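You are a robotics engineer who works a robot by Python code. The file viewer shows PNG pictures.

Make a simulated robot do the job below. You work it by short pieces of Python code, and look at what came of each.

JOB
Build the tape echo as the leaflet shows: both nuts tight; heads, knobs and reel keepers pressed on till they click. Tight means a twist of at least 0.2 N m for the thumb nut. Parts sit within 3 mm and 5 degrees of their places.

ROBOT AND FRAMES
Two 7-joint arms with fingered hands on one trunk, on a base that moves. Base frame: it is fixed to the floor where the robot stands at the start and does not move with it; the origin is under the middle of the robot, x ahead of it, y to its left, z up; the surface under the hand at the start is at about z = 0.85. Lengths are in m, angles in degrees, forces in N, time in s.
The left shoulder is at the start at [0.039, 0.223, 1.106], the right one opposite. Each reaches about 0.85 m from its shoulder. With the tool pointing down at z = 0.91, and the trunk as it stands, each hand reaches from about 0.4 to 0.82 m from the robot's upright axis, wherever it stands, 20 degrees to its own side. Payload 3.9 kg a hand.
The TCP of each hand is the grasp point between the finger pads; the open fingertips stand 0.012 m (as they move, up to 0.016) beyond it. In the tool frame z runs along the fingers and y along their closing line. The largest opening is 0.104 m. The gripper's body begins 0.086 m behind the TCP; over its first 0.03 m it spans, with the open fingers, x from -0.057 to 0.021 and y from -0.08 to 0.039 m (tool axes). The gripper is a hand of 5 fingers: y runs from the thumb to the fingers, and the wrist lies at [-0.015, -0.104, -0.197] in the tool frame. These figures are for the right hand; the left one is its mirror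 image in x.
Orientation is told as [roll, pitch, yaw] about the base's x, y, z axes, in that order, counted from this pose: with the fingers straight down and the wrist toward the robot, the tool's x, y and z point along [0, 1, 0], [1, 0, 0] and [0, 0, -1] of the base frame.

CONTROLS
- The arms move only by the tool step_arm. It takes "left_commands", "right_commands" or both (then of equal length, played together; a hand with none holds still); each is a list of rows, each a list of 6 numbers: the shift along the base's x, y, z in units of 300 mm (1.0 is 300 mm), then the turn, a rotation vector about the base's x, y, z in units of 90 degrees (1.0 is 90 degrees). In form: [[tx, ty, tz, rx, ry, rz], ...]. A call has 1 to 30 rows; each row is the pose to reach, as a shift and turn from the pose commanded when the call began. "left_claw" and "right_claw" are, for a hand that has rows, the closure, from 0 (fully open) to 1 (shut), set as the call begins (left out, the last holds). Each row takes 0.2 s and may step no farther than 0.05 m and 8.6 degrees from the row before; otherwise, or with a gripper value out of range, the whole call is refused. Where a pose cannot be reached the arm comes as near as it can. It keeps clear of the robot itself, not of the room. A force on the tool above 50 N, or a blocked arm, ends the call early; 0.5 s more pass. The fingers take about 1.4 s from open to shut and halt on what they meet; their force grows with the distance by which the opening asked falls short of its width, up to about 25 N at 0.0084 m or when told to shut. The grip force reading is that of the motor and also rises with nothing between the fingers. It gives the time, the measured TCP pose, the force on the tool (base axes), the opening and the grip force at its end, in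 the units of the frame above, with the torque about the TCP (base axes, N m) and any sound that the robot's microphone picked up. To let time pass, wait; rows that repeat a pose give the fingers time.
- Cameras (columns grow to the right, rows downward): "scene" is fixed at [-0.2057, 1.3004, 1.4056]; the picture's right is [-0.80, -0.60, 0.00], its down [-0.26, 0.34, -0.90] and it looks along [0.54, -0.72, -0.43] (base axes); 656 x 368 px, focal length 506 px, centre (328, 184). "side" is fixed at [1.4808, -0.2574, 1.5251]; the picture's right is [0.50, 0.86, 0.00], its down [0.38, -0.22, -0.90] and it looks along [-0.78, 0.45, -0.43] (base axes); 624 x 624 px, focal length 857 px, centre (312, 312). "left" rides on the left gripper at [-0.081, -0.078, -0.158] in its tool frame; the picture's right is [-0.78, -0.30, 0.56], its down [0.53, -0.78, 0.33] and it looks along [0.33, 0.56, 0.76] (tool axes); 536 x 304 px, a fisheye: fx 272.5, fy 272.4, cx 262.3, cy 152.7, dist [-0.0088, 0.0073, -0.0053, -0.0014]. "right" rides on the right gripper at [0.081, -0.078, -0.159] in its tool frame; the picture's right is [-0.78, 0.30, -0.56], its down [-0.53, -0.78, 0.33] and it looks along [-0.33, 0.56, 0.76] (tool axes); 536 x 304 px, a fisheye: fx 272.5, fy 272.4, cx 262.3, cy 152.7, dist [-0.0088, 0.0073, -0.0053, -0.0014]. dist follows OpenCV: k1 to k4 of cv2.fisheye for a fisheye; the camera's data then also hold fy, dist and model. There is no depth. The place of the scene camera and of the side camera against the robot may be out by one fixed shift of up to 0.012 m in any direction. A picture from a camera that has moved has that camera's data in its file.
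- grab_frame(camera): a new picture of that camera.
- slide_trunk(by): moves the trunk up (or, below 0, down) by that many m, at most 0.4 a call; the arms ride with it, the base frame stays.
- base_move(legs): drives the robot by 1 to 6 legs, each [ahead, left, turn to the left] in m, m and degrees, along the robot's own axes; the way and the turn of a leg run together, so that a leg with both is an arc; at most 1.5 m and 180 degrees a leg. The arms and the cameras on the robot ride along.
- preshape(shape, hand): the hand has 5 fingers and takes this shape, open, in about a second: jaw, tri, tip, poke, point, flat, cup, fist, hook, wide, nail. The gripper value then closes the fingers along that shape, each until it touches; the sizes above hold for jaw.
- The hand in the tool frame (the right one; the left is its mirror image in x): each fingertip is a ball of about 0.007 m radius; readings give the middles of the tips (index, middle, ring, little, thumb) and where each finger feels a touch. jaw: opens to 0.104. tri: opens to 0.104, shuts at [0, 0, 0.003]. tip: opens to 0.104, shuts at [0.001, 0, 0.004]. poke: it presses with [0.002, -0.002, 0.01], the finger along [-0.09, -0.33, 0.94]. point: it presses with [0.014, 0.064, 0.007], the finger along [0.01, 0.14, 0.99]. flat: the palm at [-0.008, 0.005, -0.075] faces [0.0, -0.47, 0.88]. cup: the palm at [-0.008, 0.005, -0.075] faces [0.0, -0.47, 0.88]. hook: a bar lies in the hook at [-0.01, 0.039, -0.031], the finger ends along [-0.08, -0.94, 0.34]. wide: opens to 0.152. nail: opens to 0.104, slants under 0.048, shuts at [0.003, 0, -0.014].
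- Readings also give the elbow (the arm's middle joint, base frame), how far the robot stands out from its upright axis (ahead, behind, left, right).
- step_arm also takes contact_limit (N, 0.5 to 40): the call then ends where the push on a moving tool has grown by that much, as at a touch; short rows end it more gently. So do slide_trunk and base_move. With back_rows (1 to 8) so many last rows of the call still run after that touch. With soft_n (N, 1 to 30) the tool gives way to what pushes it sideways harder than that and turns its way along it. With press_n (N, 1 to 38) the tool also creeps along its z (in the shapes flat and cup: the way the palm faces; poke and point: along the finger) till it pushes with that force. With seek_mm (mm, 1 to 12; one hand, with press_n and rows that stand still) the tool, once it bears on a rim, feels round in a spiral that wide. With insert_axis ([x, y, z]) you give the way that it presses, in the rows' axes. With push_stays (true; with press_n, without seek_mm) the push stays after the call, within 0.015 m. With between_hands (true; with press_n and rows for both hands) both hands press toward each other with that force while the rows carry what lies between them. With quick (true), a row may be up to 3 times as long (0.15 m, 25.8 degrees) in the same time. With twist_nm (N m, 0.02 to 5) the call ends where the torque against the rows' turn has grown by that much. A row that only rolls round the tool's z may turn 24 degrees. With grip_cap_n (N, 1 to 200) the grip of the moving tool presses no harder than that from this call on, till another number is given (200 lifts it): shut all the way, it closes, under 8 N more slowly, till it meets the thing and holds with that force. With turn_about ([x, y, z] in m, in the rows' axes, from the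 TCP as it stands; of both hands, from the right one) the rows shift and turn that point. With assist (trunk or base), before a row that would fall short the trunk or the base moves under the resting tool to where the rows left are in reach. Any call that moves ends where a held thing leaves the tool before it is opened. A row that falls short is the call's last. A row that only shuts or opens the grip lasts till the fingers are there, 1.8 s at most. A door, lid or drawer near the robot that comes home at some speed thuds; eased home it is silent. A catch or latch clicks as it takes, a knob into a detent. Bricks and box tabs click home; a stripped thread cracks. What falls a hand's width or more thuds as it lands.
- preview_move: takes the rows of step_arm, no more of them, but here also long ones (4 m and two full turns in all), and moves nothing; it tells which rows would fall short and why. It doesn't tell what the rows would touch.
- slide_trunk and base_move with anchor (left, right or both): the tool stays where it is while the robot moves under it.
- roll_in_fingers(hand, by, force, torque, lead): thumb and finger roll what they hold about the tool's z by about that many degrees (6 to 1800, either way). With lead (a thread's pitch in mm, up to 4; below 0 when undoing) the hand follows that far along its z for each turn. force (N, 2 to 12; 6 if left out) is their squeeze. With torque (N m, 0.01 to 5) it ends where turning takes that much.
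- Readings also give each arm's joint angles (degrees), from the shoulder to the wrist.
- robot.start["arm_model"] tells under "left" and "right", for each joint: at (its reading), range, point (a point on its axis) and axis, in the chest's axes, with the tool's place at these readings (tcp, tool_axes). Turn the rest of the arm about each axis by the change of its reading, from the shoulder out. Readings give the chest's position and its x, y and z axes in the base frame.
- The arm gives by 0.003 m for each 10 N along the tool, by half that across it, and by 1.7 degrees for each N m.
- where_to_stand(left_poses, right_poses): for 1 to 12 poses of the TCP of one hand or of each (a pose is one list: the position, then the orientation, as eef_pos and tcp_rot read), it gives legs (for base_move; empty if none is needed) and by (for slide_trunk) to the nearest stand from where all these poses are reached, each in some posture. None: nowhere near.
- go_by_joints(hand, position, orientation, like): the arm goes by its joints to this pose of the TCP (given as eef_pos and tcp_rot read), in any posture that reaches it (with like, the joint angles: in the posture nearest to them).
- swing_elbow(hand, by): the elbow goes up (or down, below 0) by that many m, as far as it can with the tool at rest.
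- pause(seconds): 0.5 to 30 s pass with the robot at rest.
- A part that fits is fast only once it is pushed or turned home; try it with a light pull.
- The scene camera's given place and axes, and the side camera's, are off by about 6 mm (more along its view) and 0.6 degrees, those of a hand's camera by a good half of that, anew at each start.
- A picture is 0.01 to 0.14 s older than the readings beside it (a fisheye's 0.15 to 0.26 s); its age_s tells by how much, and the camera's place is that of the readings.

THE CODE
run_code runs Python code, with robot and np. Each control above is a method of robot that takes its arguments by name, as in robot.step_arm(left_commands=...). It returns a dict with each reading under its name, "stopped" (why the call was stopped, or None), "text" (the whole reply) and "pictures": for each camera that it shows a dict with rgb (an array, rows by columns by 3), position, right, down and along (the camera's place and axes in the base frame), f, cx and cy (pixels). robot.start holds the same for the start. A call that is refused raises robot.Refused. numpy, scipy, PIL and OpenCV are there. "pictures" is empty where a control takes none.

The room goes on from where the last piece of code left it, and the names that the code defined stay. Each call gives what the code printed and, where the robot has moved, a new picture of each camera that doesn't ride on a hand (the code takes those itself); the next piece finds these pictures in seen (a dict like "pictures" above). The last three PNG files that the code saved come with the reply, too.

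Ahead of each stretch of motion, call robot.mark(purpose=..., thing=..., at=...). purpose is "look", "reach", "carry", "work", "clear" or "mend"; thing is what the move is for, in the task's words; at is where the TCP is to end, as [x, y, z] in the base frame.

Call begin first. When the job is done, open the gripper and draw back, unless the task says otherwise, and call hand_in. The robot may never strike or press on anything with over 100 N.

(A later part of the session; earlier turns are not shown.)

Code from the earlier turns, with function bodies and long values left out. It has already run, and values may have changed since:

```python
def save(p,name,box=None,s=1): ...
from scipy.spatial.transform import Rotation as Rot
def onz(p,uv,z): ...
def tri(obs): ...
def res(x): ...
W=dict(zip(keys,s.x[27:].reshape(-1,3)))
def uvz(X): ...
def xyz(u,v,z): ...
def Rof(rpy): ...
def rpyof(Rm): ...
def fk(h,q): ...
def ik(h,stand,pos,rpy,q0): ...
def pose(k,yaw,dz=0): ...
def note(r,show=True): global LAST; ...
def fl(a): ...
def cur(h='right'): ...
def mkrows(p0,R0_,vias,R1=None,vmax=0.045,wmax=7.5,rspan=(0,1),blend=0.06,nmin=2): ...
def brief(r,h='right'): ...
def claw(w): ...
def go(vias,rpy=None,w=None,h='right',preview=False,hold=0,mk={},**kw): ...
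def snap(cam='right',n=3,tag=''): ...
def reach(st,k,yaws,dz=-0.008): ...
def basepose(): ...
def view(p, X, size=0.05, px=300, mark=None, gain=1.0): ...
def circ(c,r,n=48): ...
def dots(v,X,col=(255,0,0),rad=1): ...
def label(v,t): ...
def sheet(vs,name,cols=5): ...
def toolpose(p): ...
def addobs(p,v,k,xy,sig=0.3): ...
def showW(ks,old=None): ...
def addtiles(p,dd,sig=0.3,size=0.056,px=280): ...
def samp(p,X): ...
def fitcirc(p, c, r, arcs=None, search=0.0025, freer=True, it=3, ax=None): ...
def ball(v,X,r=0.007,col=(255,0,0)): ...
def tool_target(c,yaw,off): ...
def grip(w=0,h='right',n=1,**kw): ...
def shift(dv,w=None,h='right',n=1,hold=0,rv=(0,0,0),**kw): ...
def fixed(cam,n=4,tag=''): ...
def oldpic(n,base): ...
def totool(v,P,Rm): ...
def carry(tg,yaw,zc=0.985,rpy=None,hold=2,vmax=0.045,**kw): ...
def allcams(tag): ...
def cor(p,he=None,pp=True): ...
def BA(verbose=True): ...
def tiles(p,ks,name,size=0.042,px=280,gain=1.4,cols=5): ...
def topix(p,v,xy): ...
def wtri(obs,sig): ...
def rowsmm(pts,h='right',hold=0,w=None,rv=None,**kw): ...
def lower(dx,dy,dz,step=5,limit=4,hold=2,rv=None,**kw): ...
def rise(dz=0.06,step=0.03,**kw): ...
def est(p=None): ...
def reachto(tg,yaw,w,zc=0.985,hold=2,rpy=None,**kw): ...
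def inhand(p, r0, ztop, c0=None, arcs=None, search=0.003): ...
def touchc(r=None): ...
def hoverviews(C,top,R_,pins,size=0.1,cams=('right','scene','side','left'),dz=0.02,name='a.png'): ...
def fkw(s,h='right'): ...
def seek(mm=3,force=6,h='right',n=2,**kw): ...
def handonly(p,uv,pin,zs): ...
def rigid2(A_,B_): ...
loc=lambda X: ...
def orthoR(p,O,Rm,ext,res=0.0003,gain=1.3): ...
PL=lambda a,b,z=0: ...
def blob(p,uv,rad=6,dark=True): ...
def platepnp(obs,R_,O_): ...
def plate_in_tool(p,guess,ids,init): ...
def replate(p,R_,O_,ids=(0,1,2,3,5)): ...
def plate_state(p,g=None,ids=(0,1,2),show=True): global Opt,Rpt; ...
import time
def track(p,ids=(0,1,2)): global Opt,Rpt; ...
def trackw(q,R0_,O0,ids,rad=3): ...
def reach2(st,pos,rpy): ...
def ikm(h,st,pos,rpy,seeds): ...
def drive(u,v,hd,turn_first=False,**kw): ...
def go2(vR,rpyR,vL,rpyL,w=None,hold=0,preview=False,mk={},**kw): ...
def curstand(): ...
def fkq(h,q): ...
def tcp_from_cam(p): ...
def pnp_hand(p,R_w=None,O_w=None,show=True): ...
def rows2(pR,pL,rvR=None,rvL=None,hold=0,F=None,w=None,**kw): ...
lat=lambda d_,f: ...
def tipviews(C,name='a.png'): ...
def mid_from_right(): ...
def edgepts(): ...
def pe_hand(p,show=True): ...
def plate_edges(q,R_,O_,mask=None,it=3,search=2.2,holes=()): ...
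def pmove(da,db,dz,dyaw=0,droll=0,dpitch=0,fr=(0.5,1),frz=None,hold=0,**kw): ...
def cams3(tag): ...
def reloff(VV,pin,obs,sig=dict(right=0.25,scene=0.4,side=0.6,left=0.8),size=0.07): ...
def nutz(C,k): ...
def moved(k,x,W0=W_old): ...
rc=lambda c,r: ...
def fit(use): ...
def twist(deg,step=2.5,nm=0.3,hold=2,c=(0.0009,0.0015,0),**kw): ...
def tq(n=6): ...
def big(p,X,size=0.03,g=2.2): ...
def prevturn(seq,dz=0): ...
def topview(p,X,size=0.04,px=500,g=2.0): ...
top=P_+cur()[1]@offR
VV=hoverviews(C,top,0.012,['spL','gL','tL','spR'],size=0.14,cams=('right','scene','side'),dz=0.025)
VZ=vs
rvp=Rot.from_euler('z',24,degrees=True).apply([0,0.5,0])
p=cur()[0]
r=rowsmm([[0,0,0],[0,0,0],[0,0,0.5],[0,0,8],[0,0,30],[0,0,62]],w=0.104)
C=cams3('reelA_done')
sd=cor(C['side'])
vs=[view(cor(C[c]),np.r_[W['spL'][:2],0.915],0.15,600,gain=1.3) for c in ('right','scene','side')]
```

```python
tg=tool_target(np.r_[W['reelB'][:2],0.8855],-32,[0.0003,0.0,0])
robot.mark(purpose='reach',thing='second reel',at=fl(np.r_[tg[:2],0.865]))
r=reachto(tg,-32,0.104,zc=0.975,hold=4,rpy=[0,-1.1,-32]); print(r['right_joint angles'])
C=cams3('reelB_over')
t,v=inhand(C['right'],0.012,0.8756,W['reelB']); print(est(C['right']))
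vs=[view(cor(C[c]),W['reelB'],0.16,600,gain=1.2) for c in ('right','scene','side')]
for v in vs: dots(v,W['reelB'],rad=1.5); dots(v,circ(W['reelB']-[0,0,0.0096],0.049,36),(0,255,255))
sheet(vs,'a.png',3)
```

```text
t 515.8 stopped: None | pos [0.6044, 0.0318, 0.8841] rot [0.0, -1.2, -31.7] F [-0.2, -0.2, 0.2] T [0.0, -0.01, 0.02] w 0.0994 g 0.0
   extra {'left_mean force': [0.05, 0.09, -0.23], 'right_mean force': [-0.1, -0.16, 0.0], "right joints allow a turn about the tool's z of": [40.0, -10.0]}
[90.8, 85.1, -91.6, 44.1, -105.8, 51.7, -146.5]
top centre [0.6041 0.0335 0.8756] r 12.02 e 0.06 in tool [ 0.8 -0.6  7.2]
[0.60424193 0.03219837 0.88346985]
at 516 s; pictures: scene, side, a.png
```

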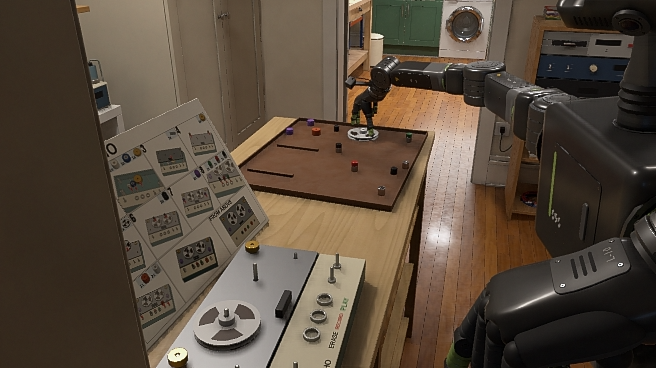

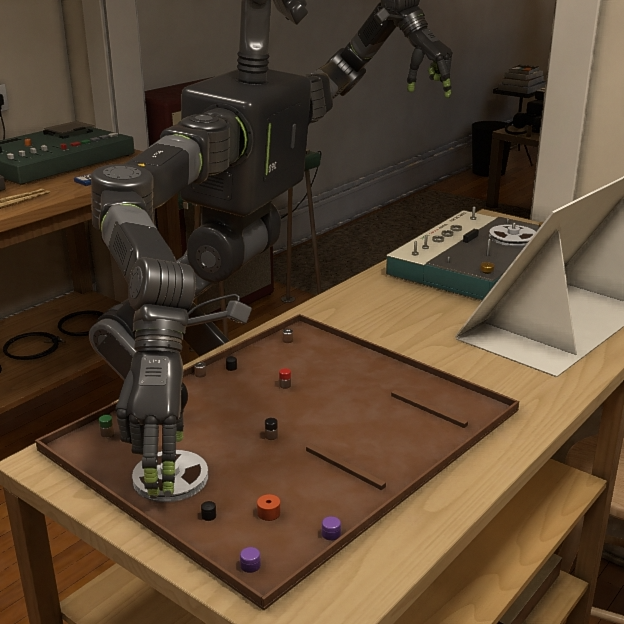

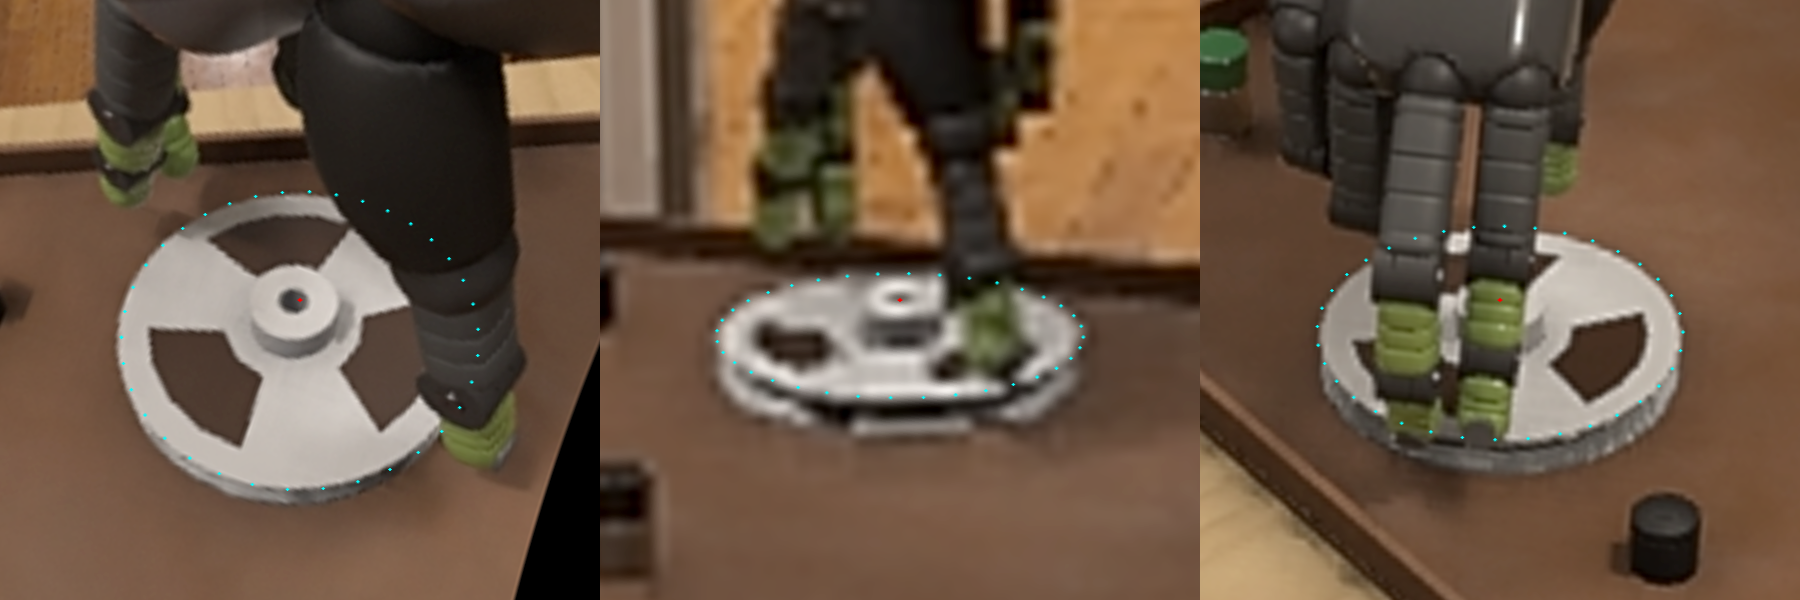

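```python
d=Rof([0,0,-32])@np.array([0.5,-0.5,0])
r=rowsmm([[d[0],d[1],-5],[d[0],d[1],-10],[d[0],d[1],-14],[d[0],d[1],-17],[d[0],d[1],-19.3]],hold=2,contact_limit=3)
print(r['right_fingertips'],r.get('right_touch'),est())
```

```text
t 517.6 stopped: None | pos [0.6037, 0.034, 0.8658] rot [0.1, -1.3, -31.6] F [0.1, 0.7, 2.2] T [-0.02, -0.02, -0.01] w 0.0993 g 0.0
   extra {'left_mean force': [-0.17, -0.3, -0.21], 'right_mean force': [0.22, 0.12, 2.18], 'right_touch': [None, [-0.011, 0.0617, 0.0113], None, None, [-0.0002, -0.0605, 0.0081]], "right joints allow a turn about the tool's z of": [40.0, -10.0]}
   moved [ -0.7   2.2 -18.3]
[[0.009, 0.0586, 0.0034], [-0.0088, 0.0586, 0.0038], [-0.0246, -0.0071, -0.0559], [-0.0358, -0.0075, -0.0615], [-0.0004, -0.06, 0.0021]] [None, [-0.011, 0.0617, 0.0113], None, None, [-0.0002, -0.0605, 0.0081]] [0.60322189 0.03338375 0.86560072]
at 518 s; pictures: scene, side
```

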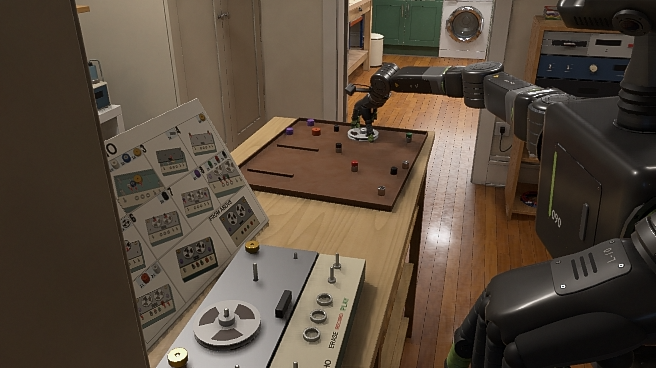

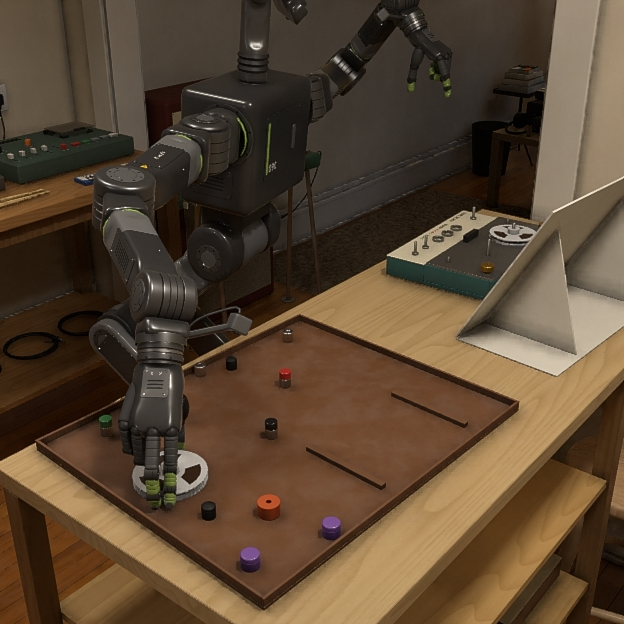

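```python
r=rowsmm([[0,0,0]],hold=6,w=0,grip_cap_n=6)
print(r['right_fingertips'],r.get('right_touch'))
robot.mark(purpose='carry',thing='second reel',at=fl(np.r_[W['spR'][:2],0.910]))
r=rowsmm([[0,0,1.5],[0,0,4],[0,0,8]],hold=2)
print(r['right_fingertips'],r.get('right_touch'))
C=cams3('reelB_lift')
P_=est(C['right'])
tB,v=inhand(C['right'],0.012,P_[2]+0.0105,P_); print(P_)
vs=[view(cor(C[c]),P_+[0,0,0.002],0.15,600,gain=1.2) for c in ('right','scene','side')]
for v in vs: dots(v,circ(P_+[0,0,0.001],0.0487,36),(0,255,255))
sheet(vs,'a.png',3)
```

```text
t 519.2 stopped: None | pos [0.6024, 0.034, 0.8656] rot [0.1, -1.0, -31.8] F [-1.1, 0.9, 3.5] T [0.06, 0.08, 0.01] w 0.0889 g 5.7
   extra {'left_mean force': [0.11, 0.0, 0.03], 'right_mean force': [-0.78, 0.32, 3.2], 'right_touch': [[0.0071, 0.0472, 0.0021], [-0.0085, 0.0507, 0.0061], None, None, [0.0012, -0.0501, 0.0035]], "right joints allow a turn about the tool's z of": [40.0, -10.0]}
   moved [-1.3  0.  -0.2]
[[0.0088, 0.0528, 0.0036], [-0.0087, 0.0546, 0.0037], [-0.024, -0.0069, -0.0631], [-0.0367, -0.0068, -0.0692], [-0.0001, -0.052, 0.0022]] [[0.0071, 0.0472, 0.0021], [-0.0085, 0.0507, 0.0061], None, None, [0.0012, -0.0501, 0.0035]]
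t 520.4 stopped: None | pos [0.6047, 0.0333, 0.8729] rot [0.0, -1.2, -31.6] F [-0.4, 0.4, -0.6] T [-0.01, -0.01, 0.01] w 0.0873 g 5.6
   extra {'left_mean force': [-0.3, -0.36, -0.1], 'right_mean force': [0.21, -0.12, -0.33], 'right_touch': [[0.0075, 0.047, 0.001], [-0.0062, 0.0492, 0.0042], None, None, [0.0007, -0.0457, 0.0008]], "right joints allow a turn about the tool's z of": [40.0, -10.0]}
   moved [ 2.3 -0.7  7.3]
[[0.0087, 0.0529, 0.004], [-0.0087, 0.0546, 0.0037], [-0.0251, -0.004, -0.0658], [-0.0378, -0.0056, -0.0711], [-0.0001, -0.052, 0.0022]] [[0.0075, 0.047, 0.001], [-0.0062, 0.0492, 0.0042], None, None, [0.0007, -0.0457, 0.0008]]
top centre [0.6038 0.0326 0.8827] r 12.02 e 0.08 in tool [ -0.6   2.2 -11.2]
[0.60355966 0.0337438  0.87217436]
at 520 s; pictures: scene, side, a.png
```

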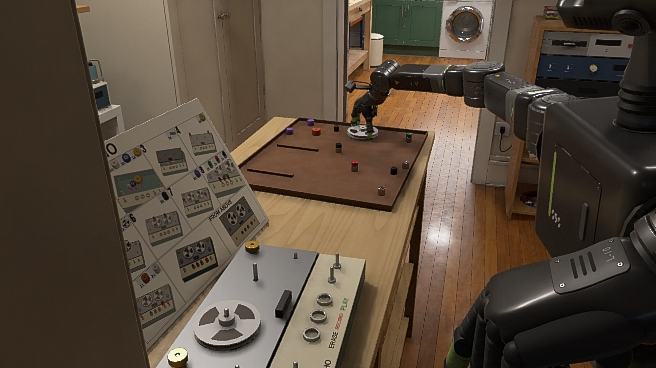

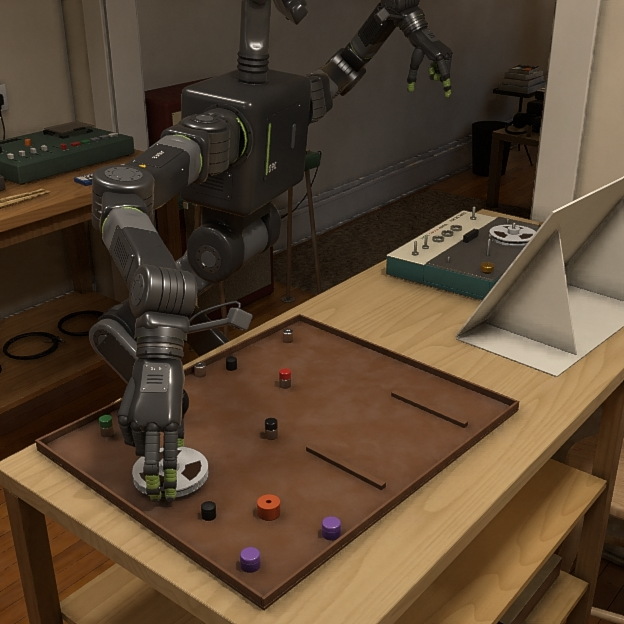

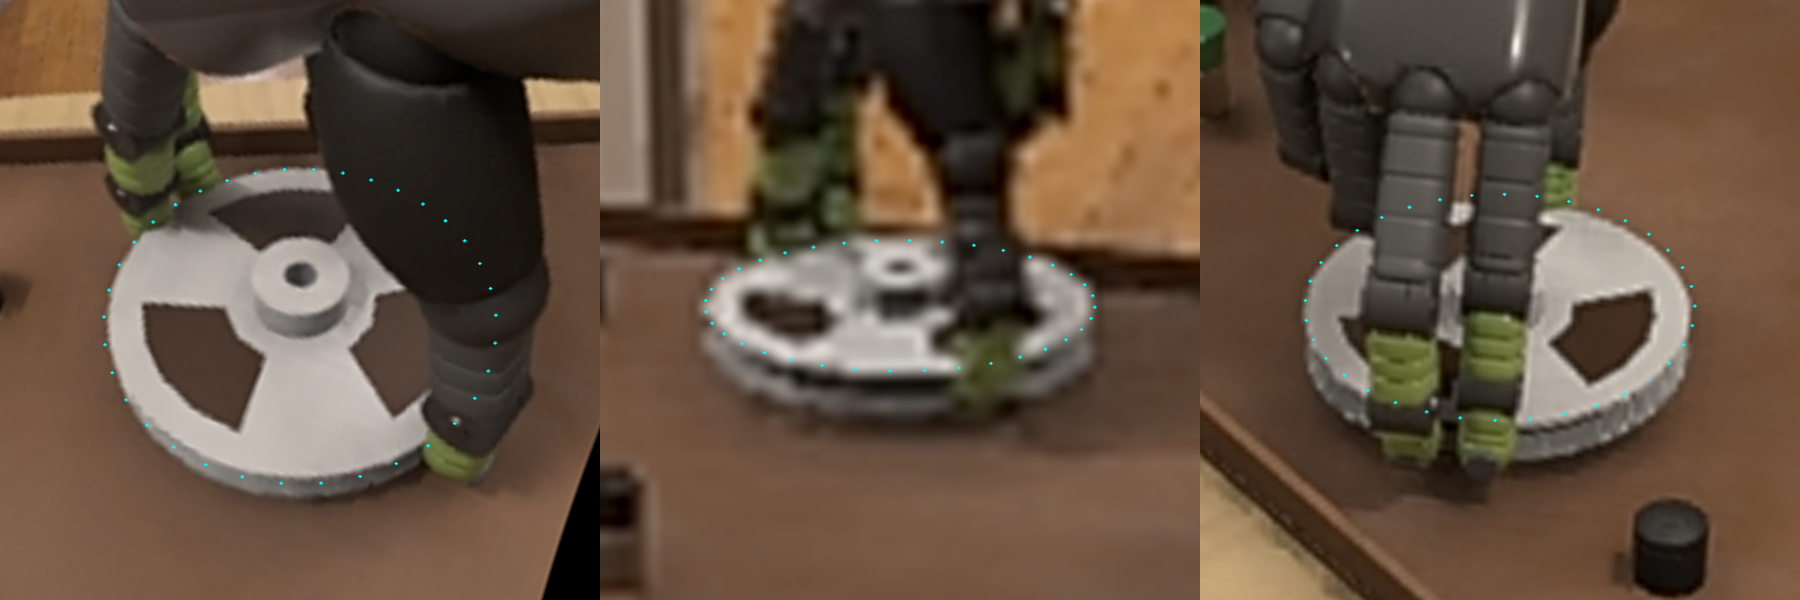

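```python
offR=np.array([-0.0004,0.0018,-0.0106])
tg=tool_target(np.r_[W['spR'][:2],0.9695],24,offR); print(tg)
p0=cur()[0]
vias=[np.r_[p0[:2],0.93],xyz(0.55,0.25,0.94),xyz(0.553,0.50,0.972),np.r_[tg[:2],0.972],tg]
mk=dict(rspan=(0.08,0.85),blend=0.06,vmax=0.043)
n=len(mkrows(p0,cur()[1],vias,Rof([0,-0.7,24]),**mk)); print(n)
r=go(vias,[0,-0.7,24],hold=min(4,30-n),mk=mk)
print(r['right_joint angles'],r.get('right_touch'))
C=cams3('reelB_hover')
P_=est(C['right']); top=P_+cur()[1]@offR; print(P_,top)
def reelviews(pin,refs):
    global VV,VZ
    VV=hoverviews(C,top,0.012,[pin]+refs,size=0.14,cams=('right','scene','side'),dz=0.025)
    for v in VV.values(): dots(v,circ(top-[0,0,0.0096],0.049,48),(255,255,0)); dots(v,np.r_[W[pin][:2],0.899],(0,255,255),1.5)
    sheet(list(VV.values()),'a.png',3)
    vs=[]
    for c in ('scene','side'):
        for X in (top,np.r_[W[pin][:2],0.912]):
            v=view(cor(C[c]),X,0.04,400,gain=1.5); dots(v,[X,np.r_[W[pin][:2],0.899],np.r_[W[pin][:2],0.925]],rad=1.5); vs.append(v)
    v=view(cor(C['right']),top,0.04,400,gain=1.4); dots(v,top,rad=1.5); vs.append(v)
    vs+=tiles(C['right'],refs,None,size=0.04,px=400)
    sheet(vs,'b.png',4); VZ=vs
    for v in vs: print(np.round(v['right'],2),np.round(v['along'],2))
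    print(np.round((W[pin]-top)*1000,2))
reelviews('spR',['spL','gR','sG'])
```

```text
[0.29552197 0.81755354 0.9589    ]
24
t 526.9 stopped: None | pos [0.296, 0.8175, 0.9585] rot [0.3, -0.5, 23.9] F [0.5, -0.2, -0.1] T [-0.03, 0.04, 0.01] w 0.0869 g 5.7
   extra {'left_mean force': [-0.01, 0.07, -0.12], 'right_mean force': [-0.01, 0.12, -0.69], 'right_touch': [[0.0079, 0.0482, 0.0026], [-0.0064, 0.0485, 0.0032], None, None, [0.0011, -0.0452, 0.0011]], "right joints allow a turn about the tool's z of": [100.0, -60.0]}
[100.1, 20.3, -86.6, 95.2, -122.9, 91.2, -95.4] [[0.0079, 0.0482, 0.0026], [-0.0064, 0.0485, 0.0032], None, None, [0.0011, -0.0452, 0.0011]]
[0.29567954 0.81747038 0.95798222] [0.29742512 0.8177457  0.96859528]
[-0.68 -0.73  0.  ] [ 0.62 -0.58 -0.53]
[-0.68 -0.73  0.  ] [ 0.6  -0.56 -0.58]
[ 0.67  0.74 -0.  ] [-0.7   0.64 -0.33]
[ 0.67  0.74 -0.  ] [-0.69  0.63 -0.36]
[-0.35 -0.94  0.  ] [ 0.59 -0.22 -0.78]
[ 0.71 -0.7   0.  ] [ 0.31  0.32 -0.89]
[-0.79 -0.61  0.  ] [ 0.38 -0.5  -0.78]
[-0.99  0.14  0.  ] [-0.04 -0.31 -0.95]
[ -0.1    0.17 -35.88]
at 527 s; pictures: scene, side, a.png, b.png
```

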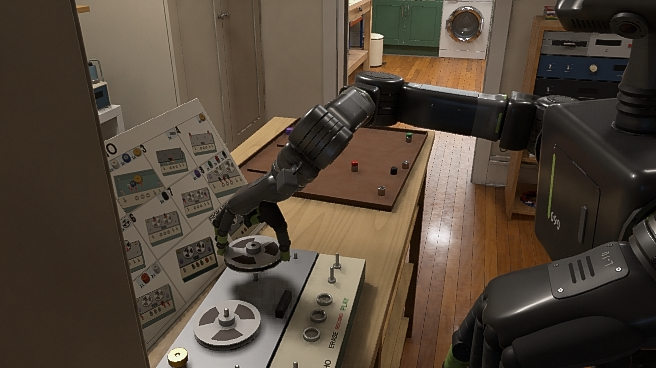

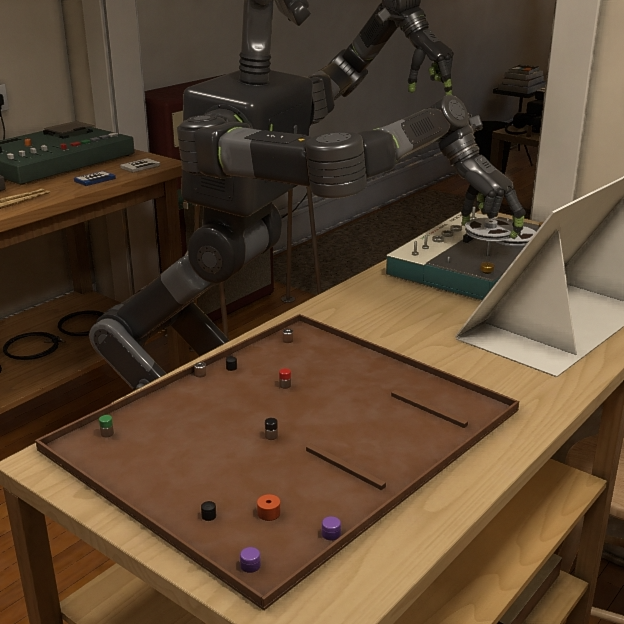

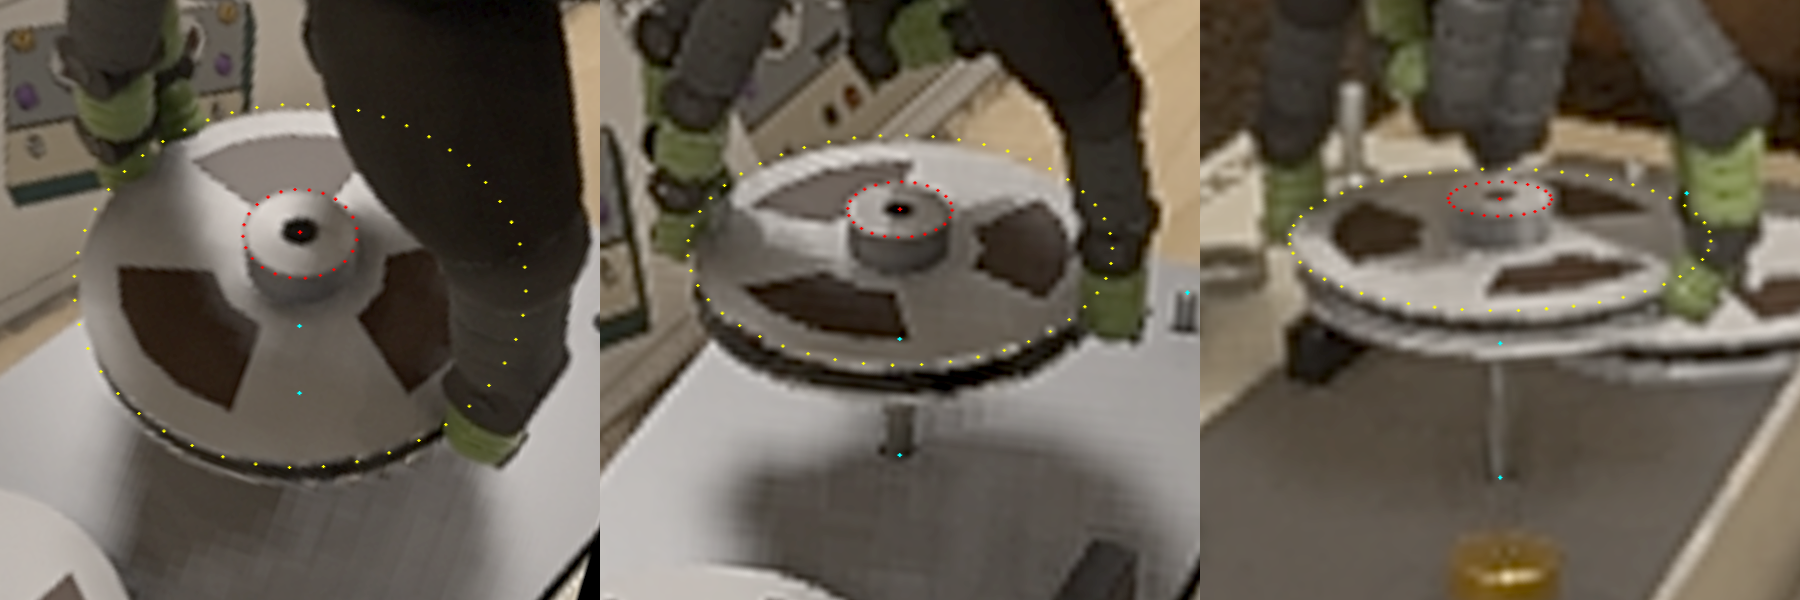

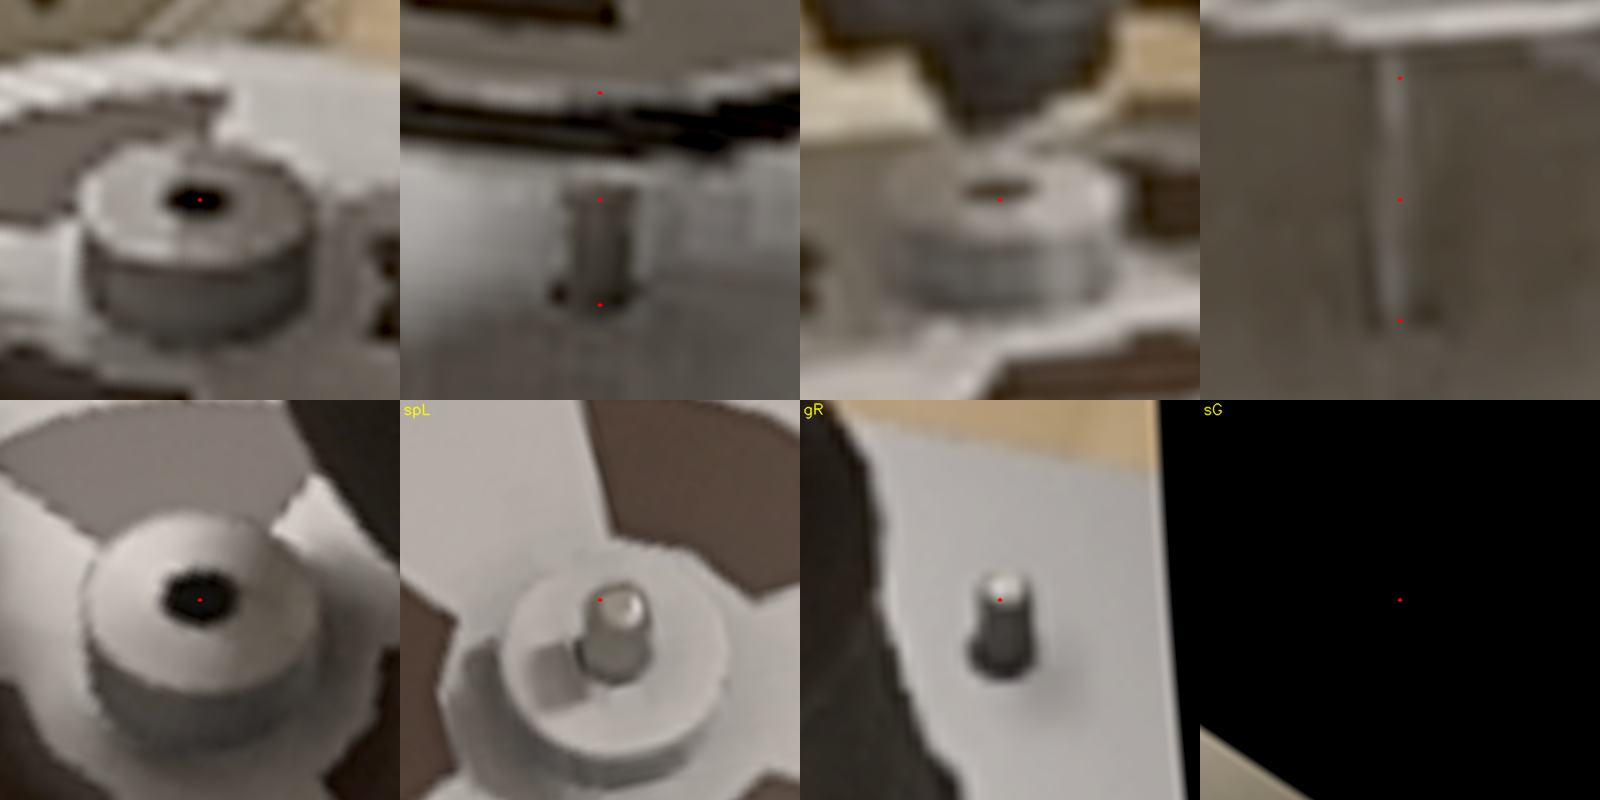

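```python
r=lower(0.5,-0.8,47.3,step=5,limit=3,hold=2)
print(r.get('right_touch'),est())
C=cams3('reelB_low')
vs=[view(cor(C[c]),np.r_[W['spR'][:2],0.915],0.15,600,gain=1.3) for c in ('right','scene','side')]
for v in vs: dots(v,circ(np.r_[W['spR'][:2],0.911],0.0487,36),(0,255,255)); dots(v,W['spR'],rad=1.5)
sheet(vs,'a.png',3)
```

```text
t 529.5 stopped: None | pos [0.2957, 0.8164, 0.9119] rot [0.2, -0.5, 23.9] F [0.6, 1.6, -0.3] T [0.0, -0.03, 0.01] w 0.0868 g 6.3
   extra {'left_mean force': [-0.28, 0.38, -0.32], 'right_mean force': [0.6, 1.0, -0.24], 'right_touch': [[0.0077, 0.0481, 0.0013], [-0.0068, 0.0506, 0.0034], None, None, [0.0002, -0.0442, 0.0006]], "right joints allow a turn about the tool's z of": [110.0, -60.0]}
   moved [ -0.3  -1.1 -46.6]
[[0.0077, 0.0481, 0.0013], [-0.0068, 0.0506, 0.0034], None, None, [0.0002, -0.0442, 0.0006]] [0.29539299 0.81652933 0.91102326]
at 530 s; pictures: scene, side, a.png
```

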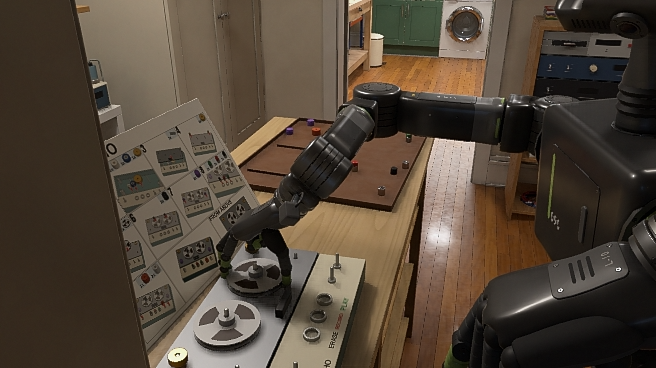

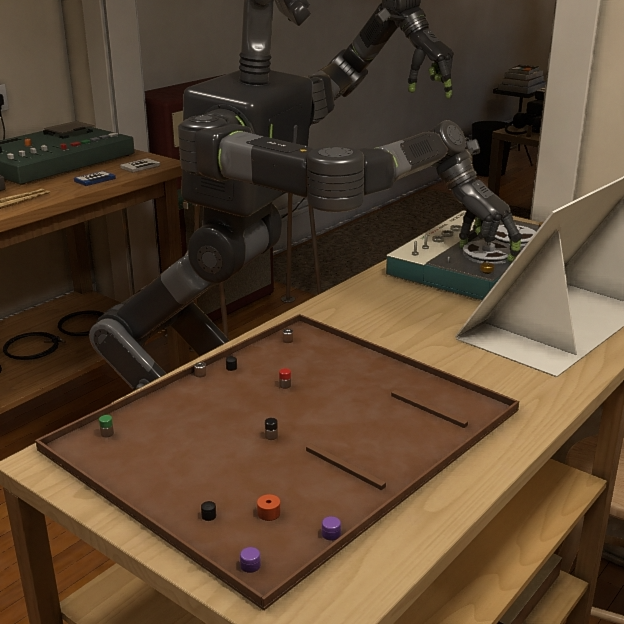

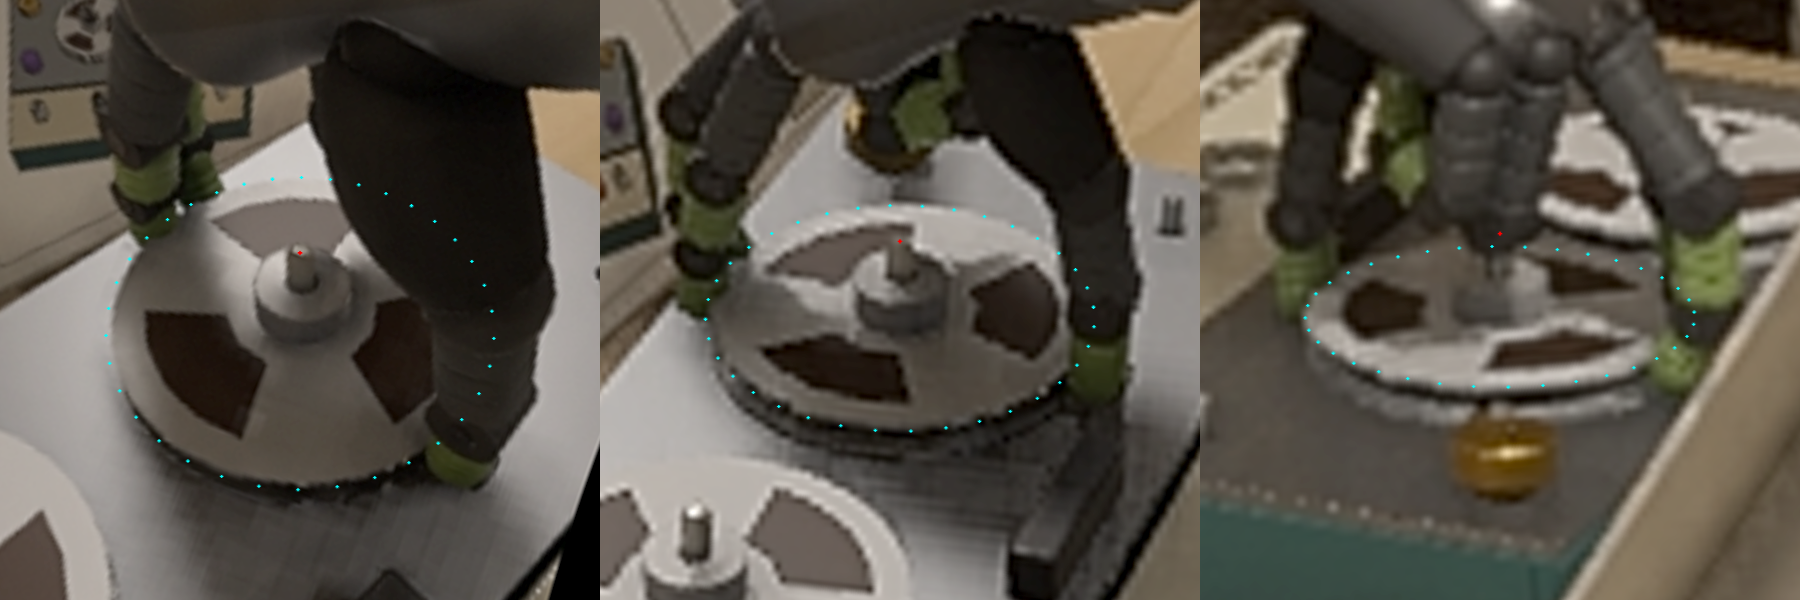

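```python
p=cur()[0]
robot.mark(purpose='clear',thing='second reel',at=fl(p+[0,0,0.06]))
r=rowsmm([[0,0,0],[0,0,0],[0,0,0.5],[0,0,8],[0,0,30],[0,0,62]],w=0.104)
C=cams3('reelB_done')
vs=[]
for X in (xyz(0.405,0.27,0.86),xyz(0.385,-0.245,0.86),xyz(0.41,0.055,0.86)):
  for c in ('scene','side'):
    v=view(cor(C[c]),X,0.12,500,gain=1.3); dots(v,X,rad=1.5); vs.append(v)
sheet(vs,'a.png',2); VT=vs
vs=[view(cor(C[c]),np.r_[W['spR'][:2],0.915],0.15,600,gain=1.3) for c in ('right','scene','side')]
for v in vs: dots(v,circ(np.r_[W['spR'][:2],0.911],0.0487,36),(0,255,255)); dots(v,W['spR'],rad=1.5)
sheet(vs,'b.png',3)
for k in ('keepA','keepB','knobA','knobB','red','green','black','orange','purpA','purpB'): print(k,np.round(uvz(W[k]),4))
```

```text
t 532.2 stopped: None | pos [0.2935, 0.8164, 0.9712] rot [0.2, -0.5, 23.9] F [-0.9, -0.6, 0.5] T [0.01, 0.01, 0.0] w 0.0979 g 0.1
   extra {"right joints allow a turn about the tool's z of": [100.0, -60.0]}
   moved [-2.2  0.  59.3]
keepA [0.433  0.0801 0.87  ]
keepB [ 0.6706 -0.1972  0.87  ]
knobA [0.44   0.2086 0.8719]
knobB [0.4101 0.0343 0.8719]
red [0.5367 0.0927 0.88  ]
green [ 0.4321 -0.1648  0.8801]
black [ 0.6142 -0.0228  0.8801]
orange [ 0.7222 -0.1458  0.8724]
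purpA [ 0.8037 -0.1264  0.8723]
purpB [ 0.7686 -0.2264  0.8722]
at 538 s; pictures: scene, side, a.png, b.png
```

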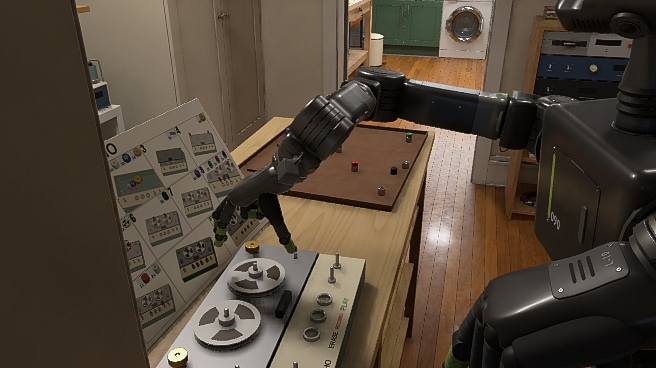

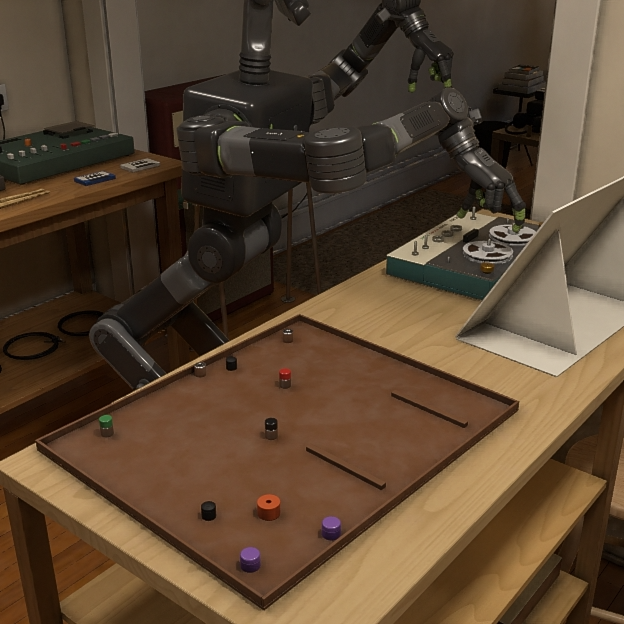

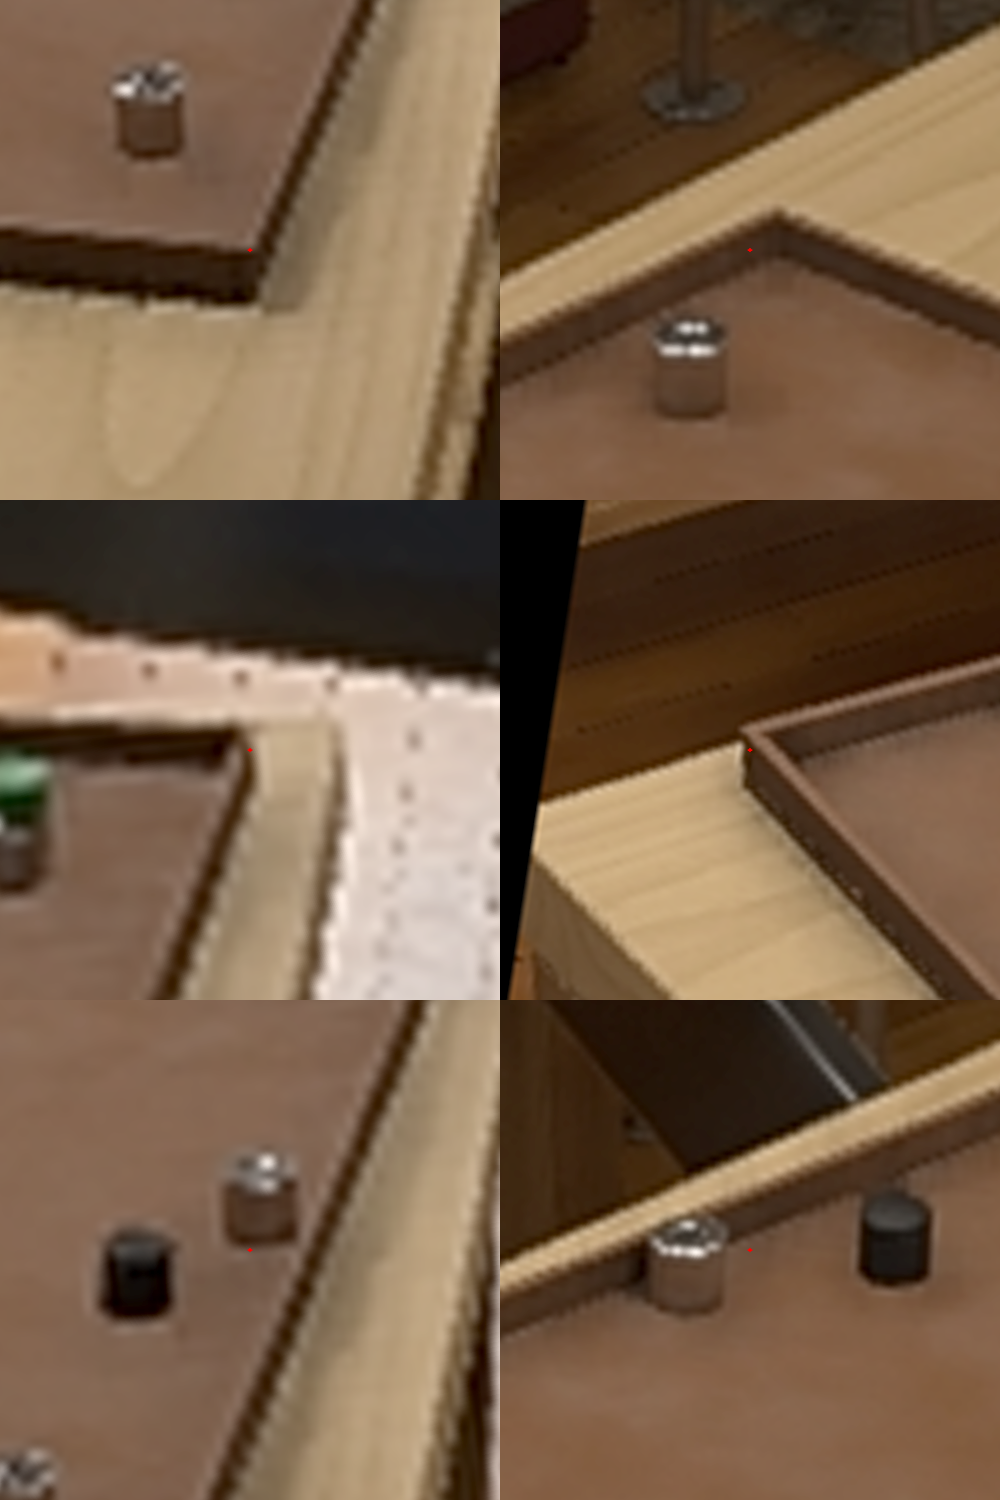

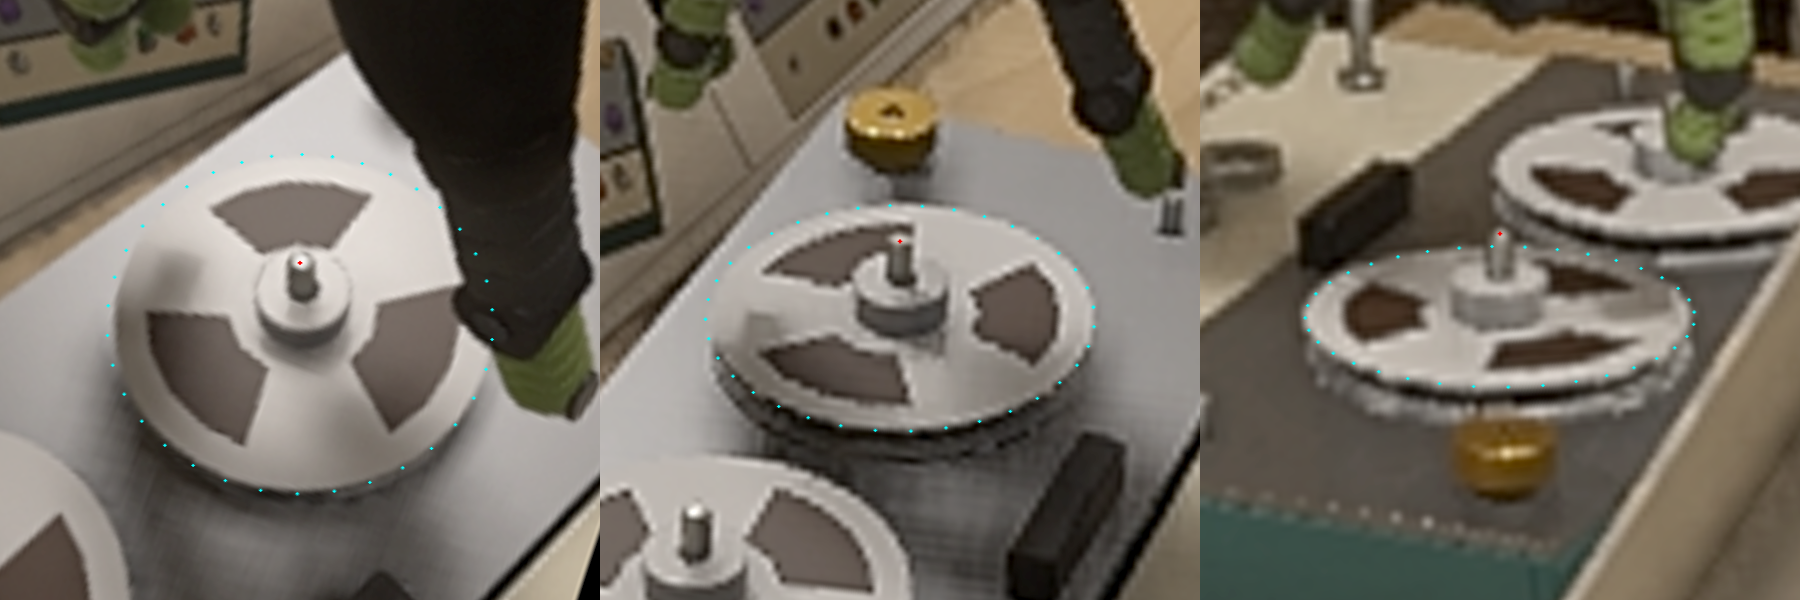

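```python
cA=tri([(VT[0],(266,252)),(VT[1],(279,209))]); cB=tri([(VT[2],(251,231)),(VT[3],(243,229))])
print(np.round(uvz(cA[0]),4),cA[1],np.round(uvz(cB[0]),4),cB[1])
for yaw in (-50,-40,-30,-20): print(yaw,reach2(curstand(),W['keepA'],[0,0,yaw]))
for yaw in (-50,-40,-30,-20): print('B',yaw,reach2(curstand(),W['keepB'],[0,0,yaw]))
a=fixed('scene',2); time.sleep(1.0); b=fixed('scene',2)
d=np.abs(a['rgb'].astype(int)-b['rgb'].astype(int)).sum(2); print(d.max())
save(np.clip(d*4,0,255).astype(np.uint8),'a.png',s=2)
```

```text
[0.4005 0.2835 0.8656] [array([-6.8,  4.3]), array([-6.7, -4.2])] [ 0.3842 -0.2459  0.865 ] [array([ 2.1, -2.2]), array([1.8, 2.4])]
-50 ([59.0, 107.0, -69.0, 124.0, -126.0, 84.0, -68.0], np.float64(0.0), 20)
-40 ([69.0, 110.0, -78.0, 126.0, -129.0, 78.0, -78.0], np.float64(0.0), 18)
-30 ([81.0, 113.0, -88.0, 127.0, -131.0, 73.0, -91.0], np.float64(0.0), 17)
-20 ([76.0, 116.0, -86.0, 126.0, -129.0, 63.0, -99.0], np.float64(0.0), 18)
B -50 ([90.0, 60.0, -112.0, 7.0, -88.0, 46.0, -137.0], np.float64(40.6), 5)
B -40 ([89.0, 61.0, -113.0, 7.0, -80.0, 43.0, -151.0], np.float64(37.4), 5)
B -30 ([89.0, 63.0, -111.0, 7.0, -72.0, 40.0, -166.0], np.float64(36.8), 5)
B -20 ([86.0, 68.0, -91.0, 16.0, -90.0, 40.0, -170.0], np.float64(40.8), 2)
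66
at 542 s; pictures: a.png
```

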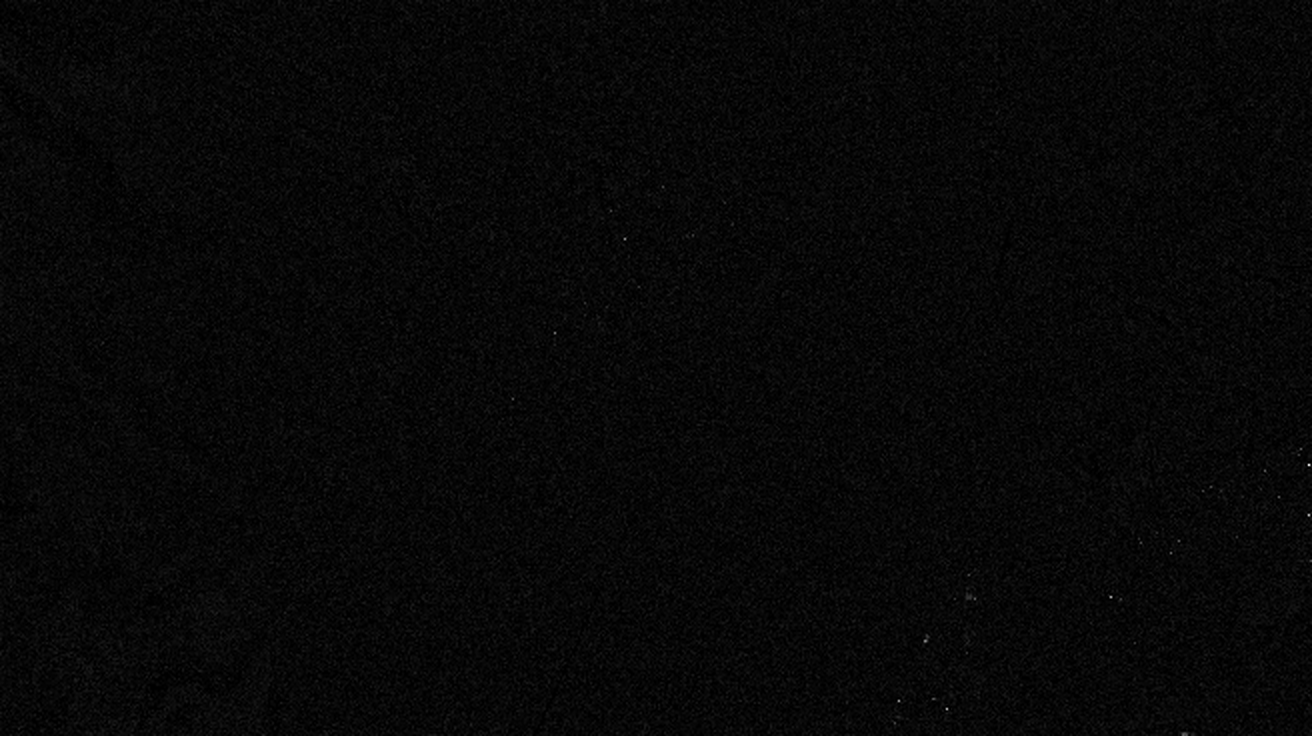

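```python
def pickview(k,R_,ztop,tag):
    global t_in
    p=snap('right',3,tag); t_in,v=inhand(p,R_,ztop,W[k]); print('est',np.round(est(p),4))
    v2=view(cor(fixed('side',3)),np.r_[W[k][:2],ztop-0.005],0.07,500,gain=1.4)
    sheet([v,v2],'a.png',2); return t_in
tg=tool_target(np.r_[W['keepA'][:2],0.8678],-25,[0.0,0.001,0])
robot.mark(purpose='reach',thing='first reel keeper',at=fl(tg))
r=reachto(tg,-25,0.034,zc=0.972,hold=4); print(r['right_joint angles'],r.get('right_touch'))
t=pickview('keepA',0.0085,0.870,'keepA_around')
```

```text
t 548.0 stopped: None | pos [0.381, 0.2253, 0.8709] rot [-0.1, 0.1, -25.0] F [-0.2, 0.0, 0.6] T [0.0, 0.02, 0.01] w 0.0363 g 0.1
   extra {'left_mean force': [-0.11, -0.06, 0.11], 'right_mean force': [-0.27, 0.17, -0.01], "right joints allow a turn about the tool's z of": [70.0, -50.0]}
[98.8, 114.0, -100.5, 125.6, -131.7, 75.3, -101.4] None
top centre [0.3805 0.2241 0.87  ] r 8.73 e 0.06 in tool [-0.1  0.1 -0.4]
est [0.3808 0.2248 0.8703]
at 548 s; pictures: scene, side, a.png
```

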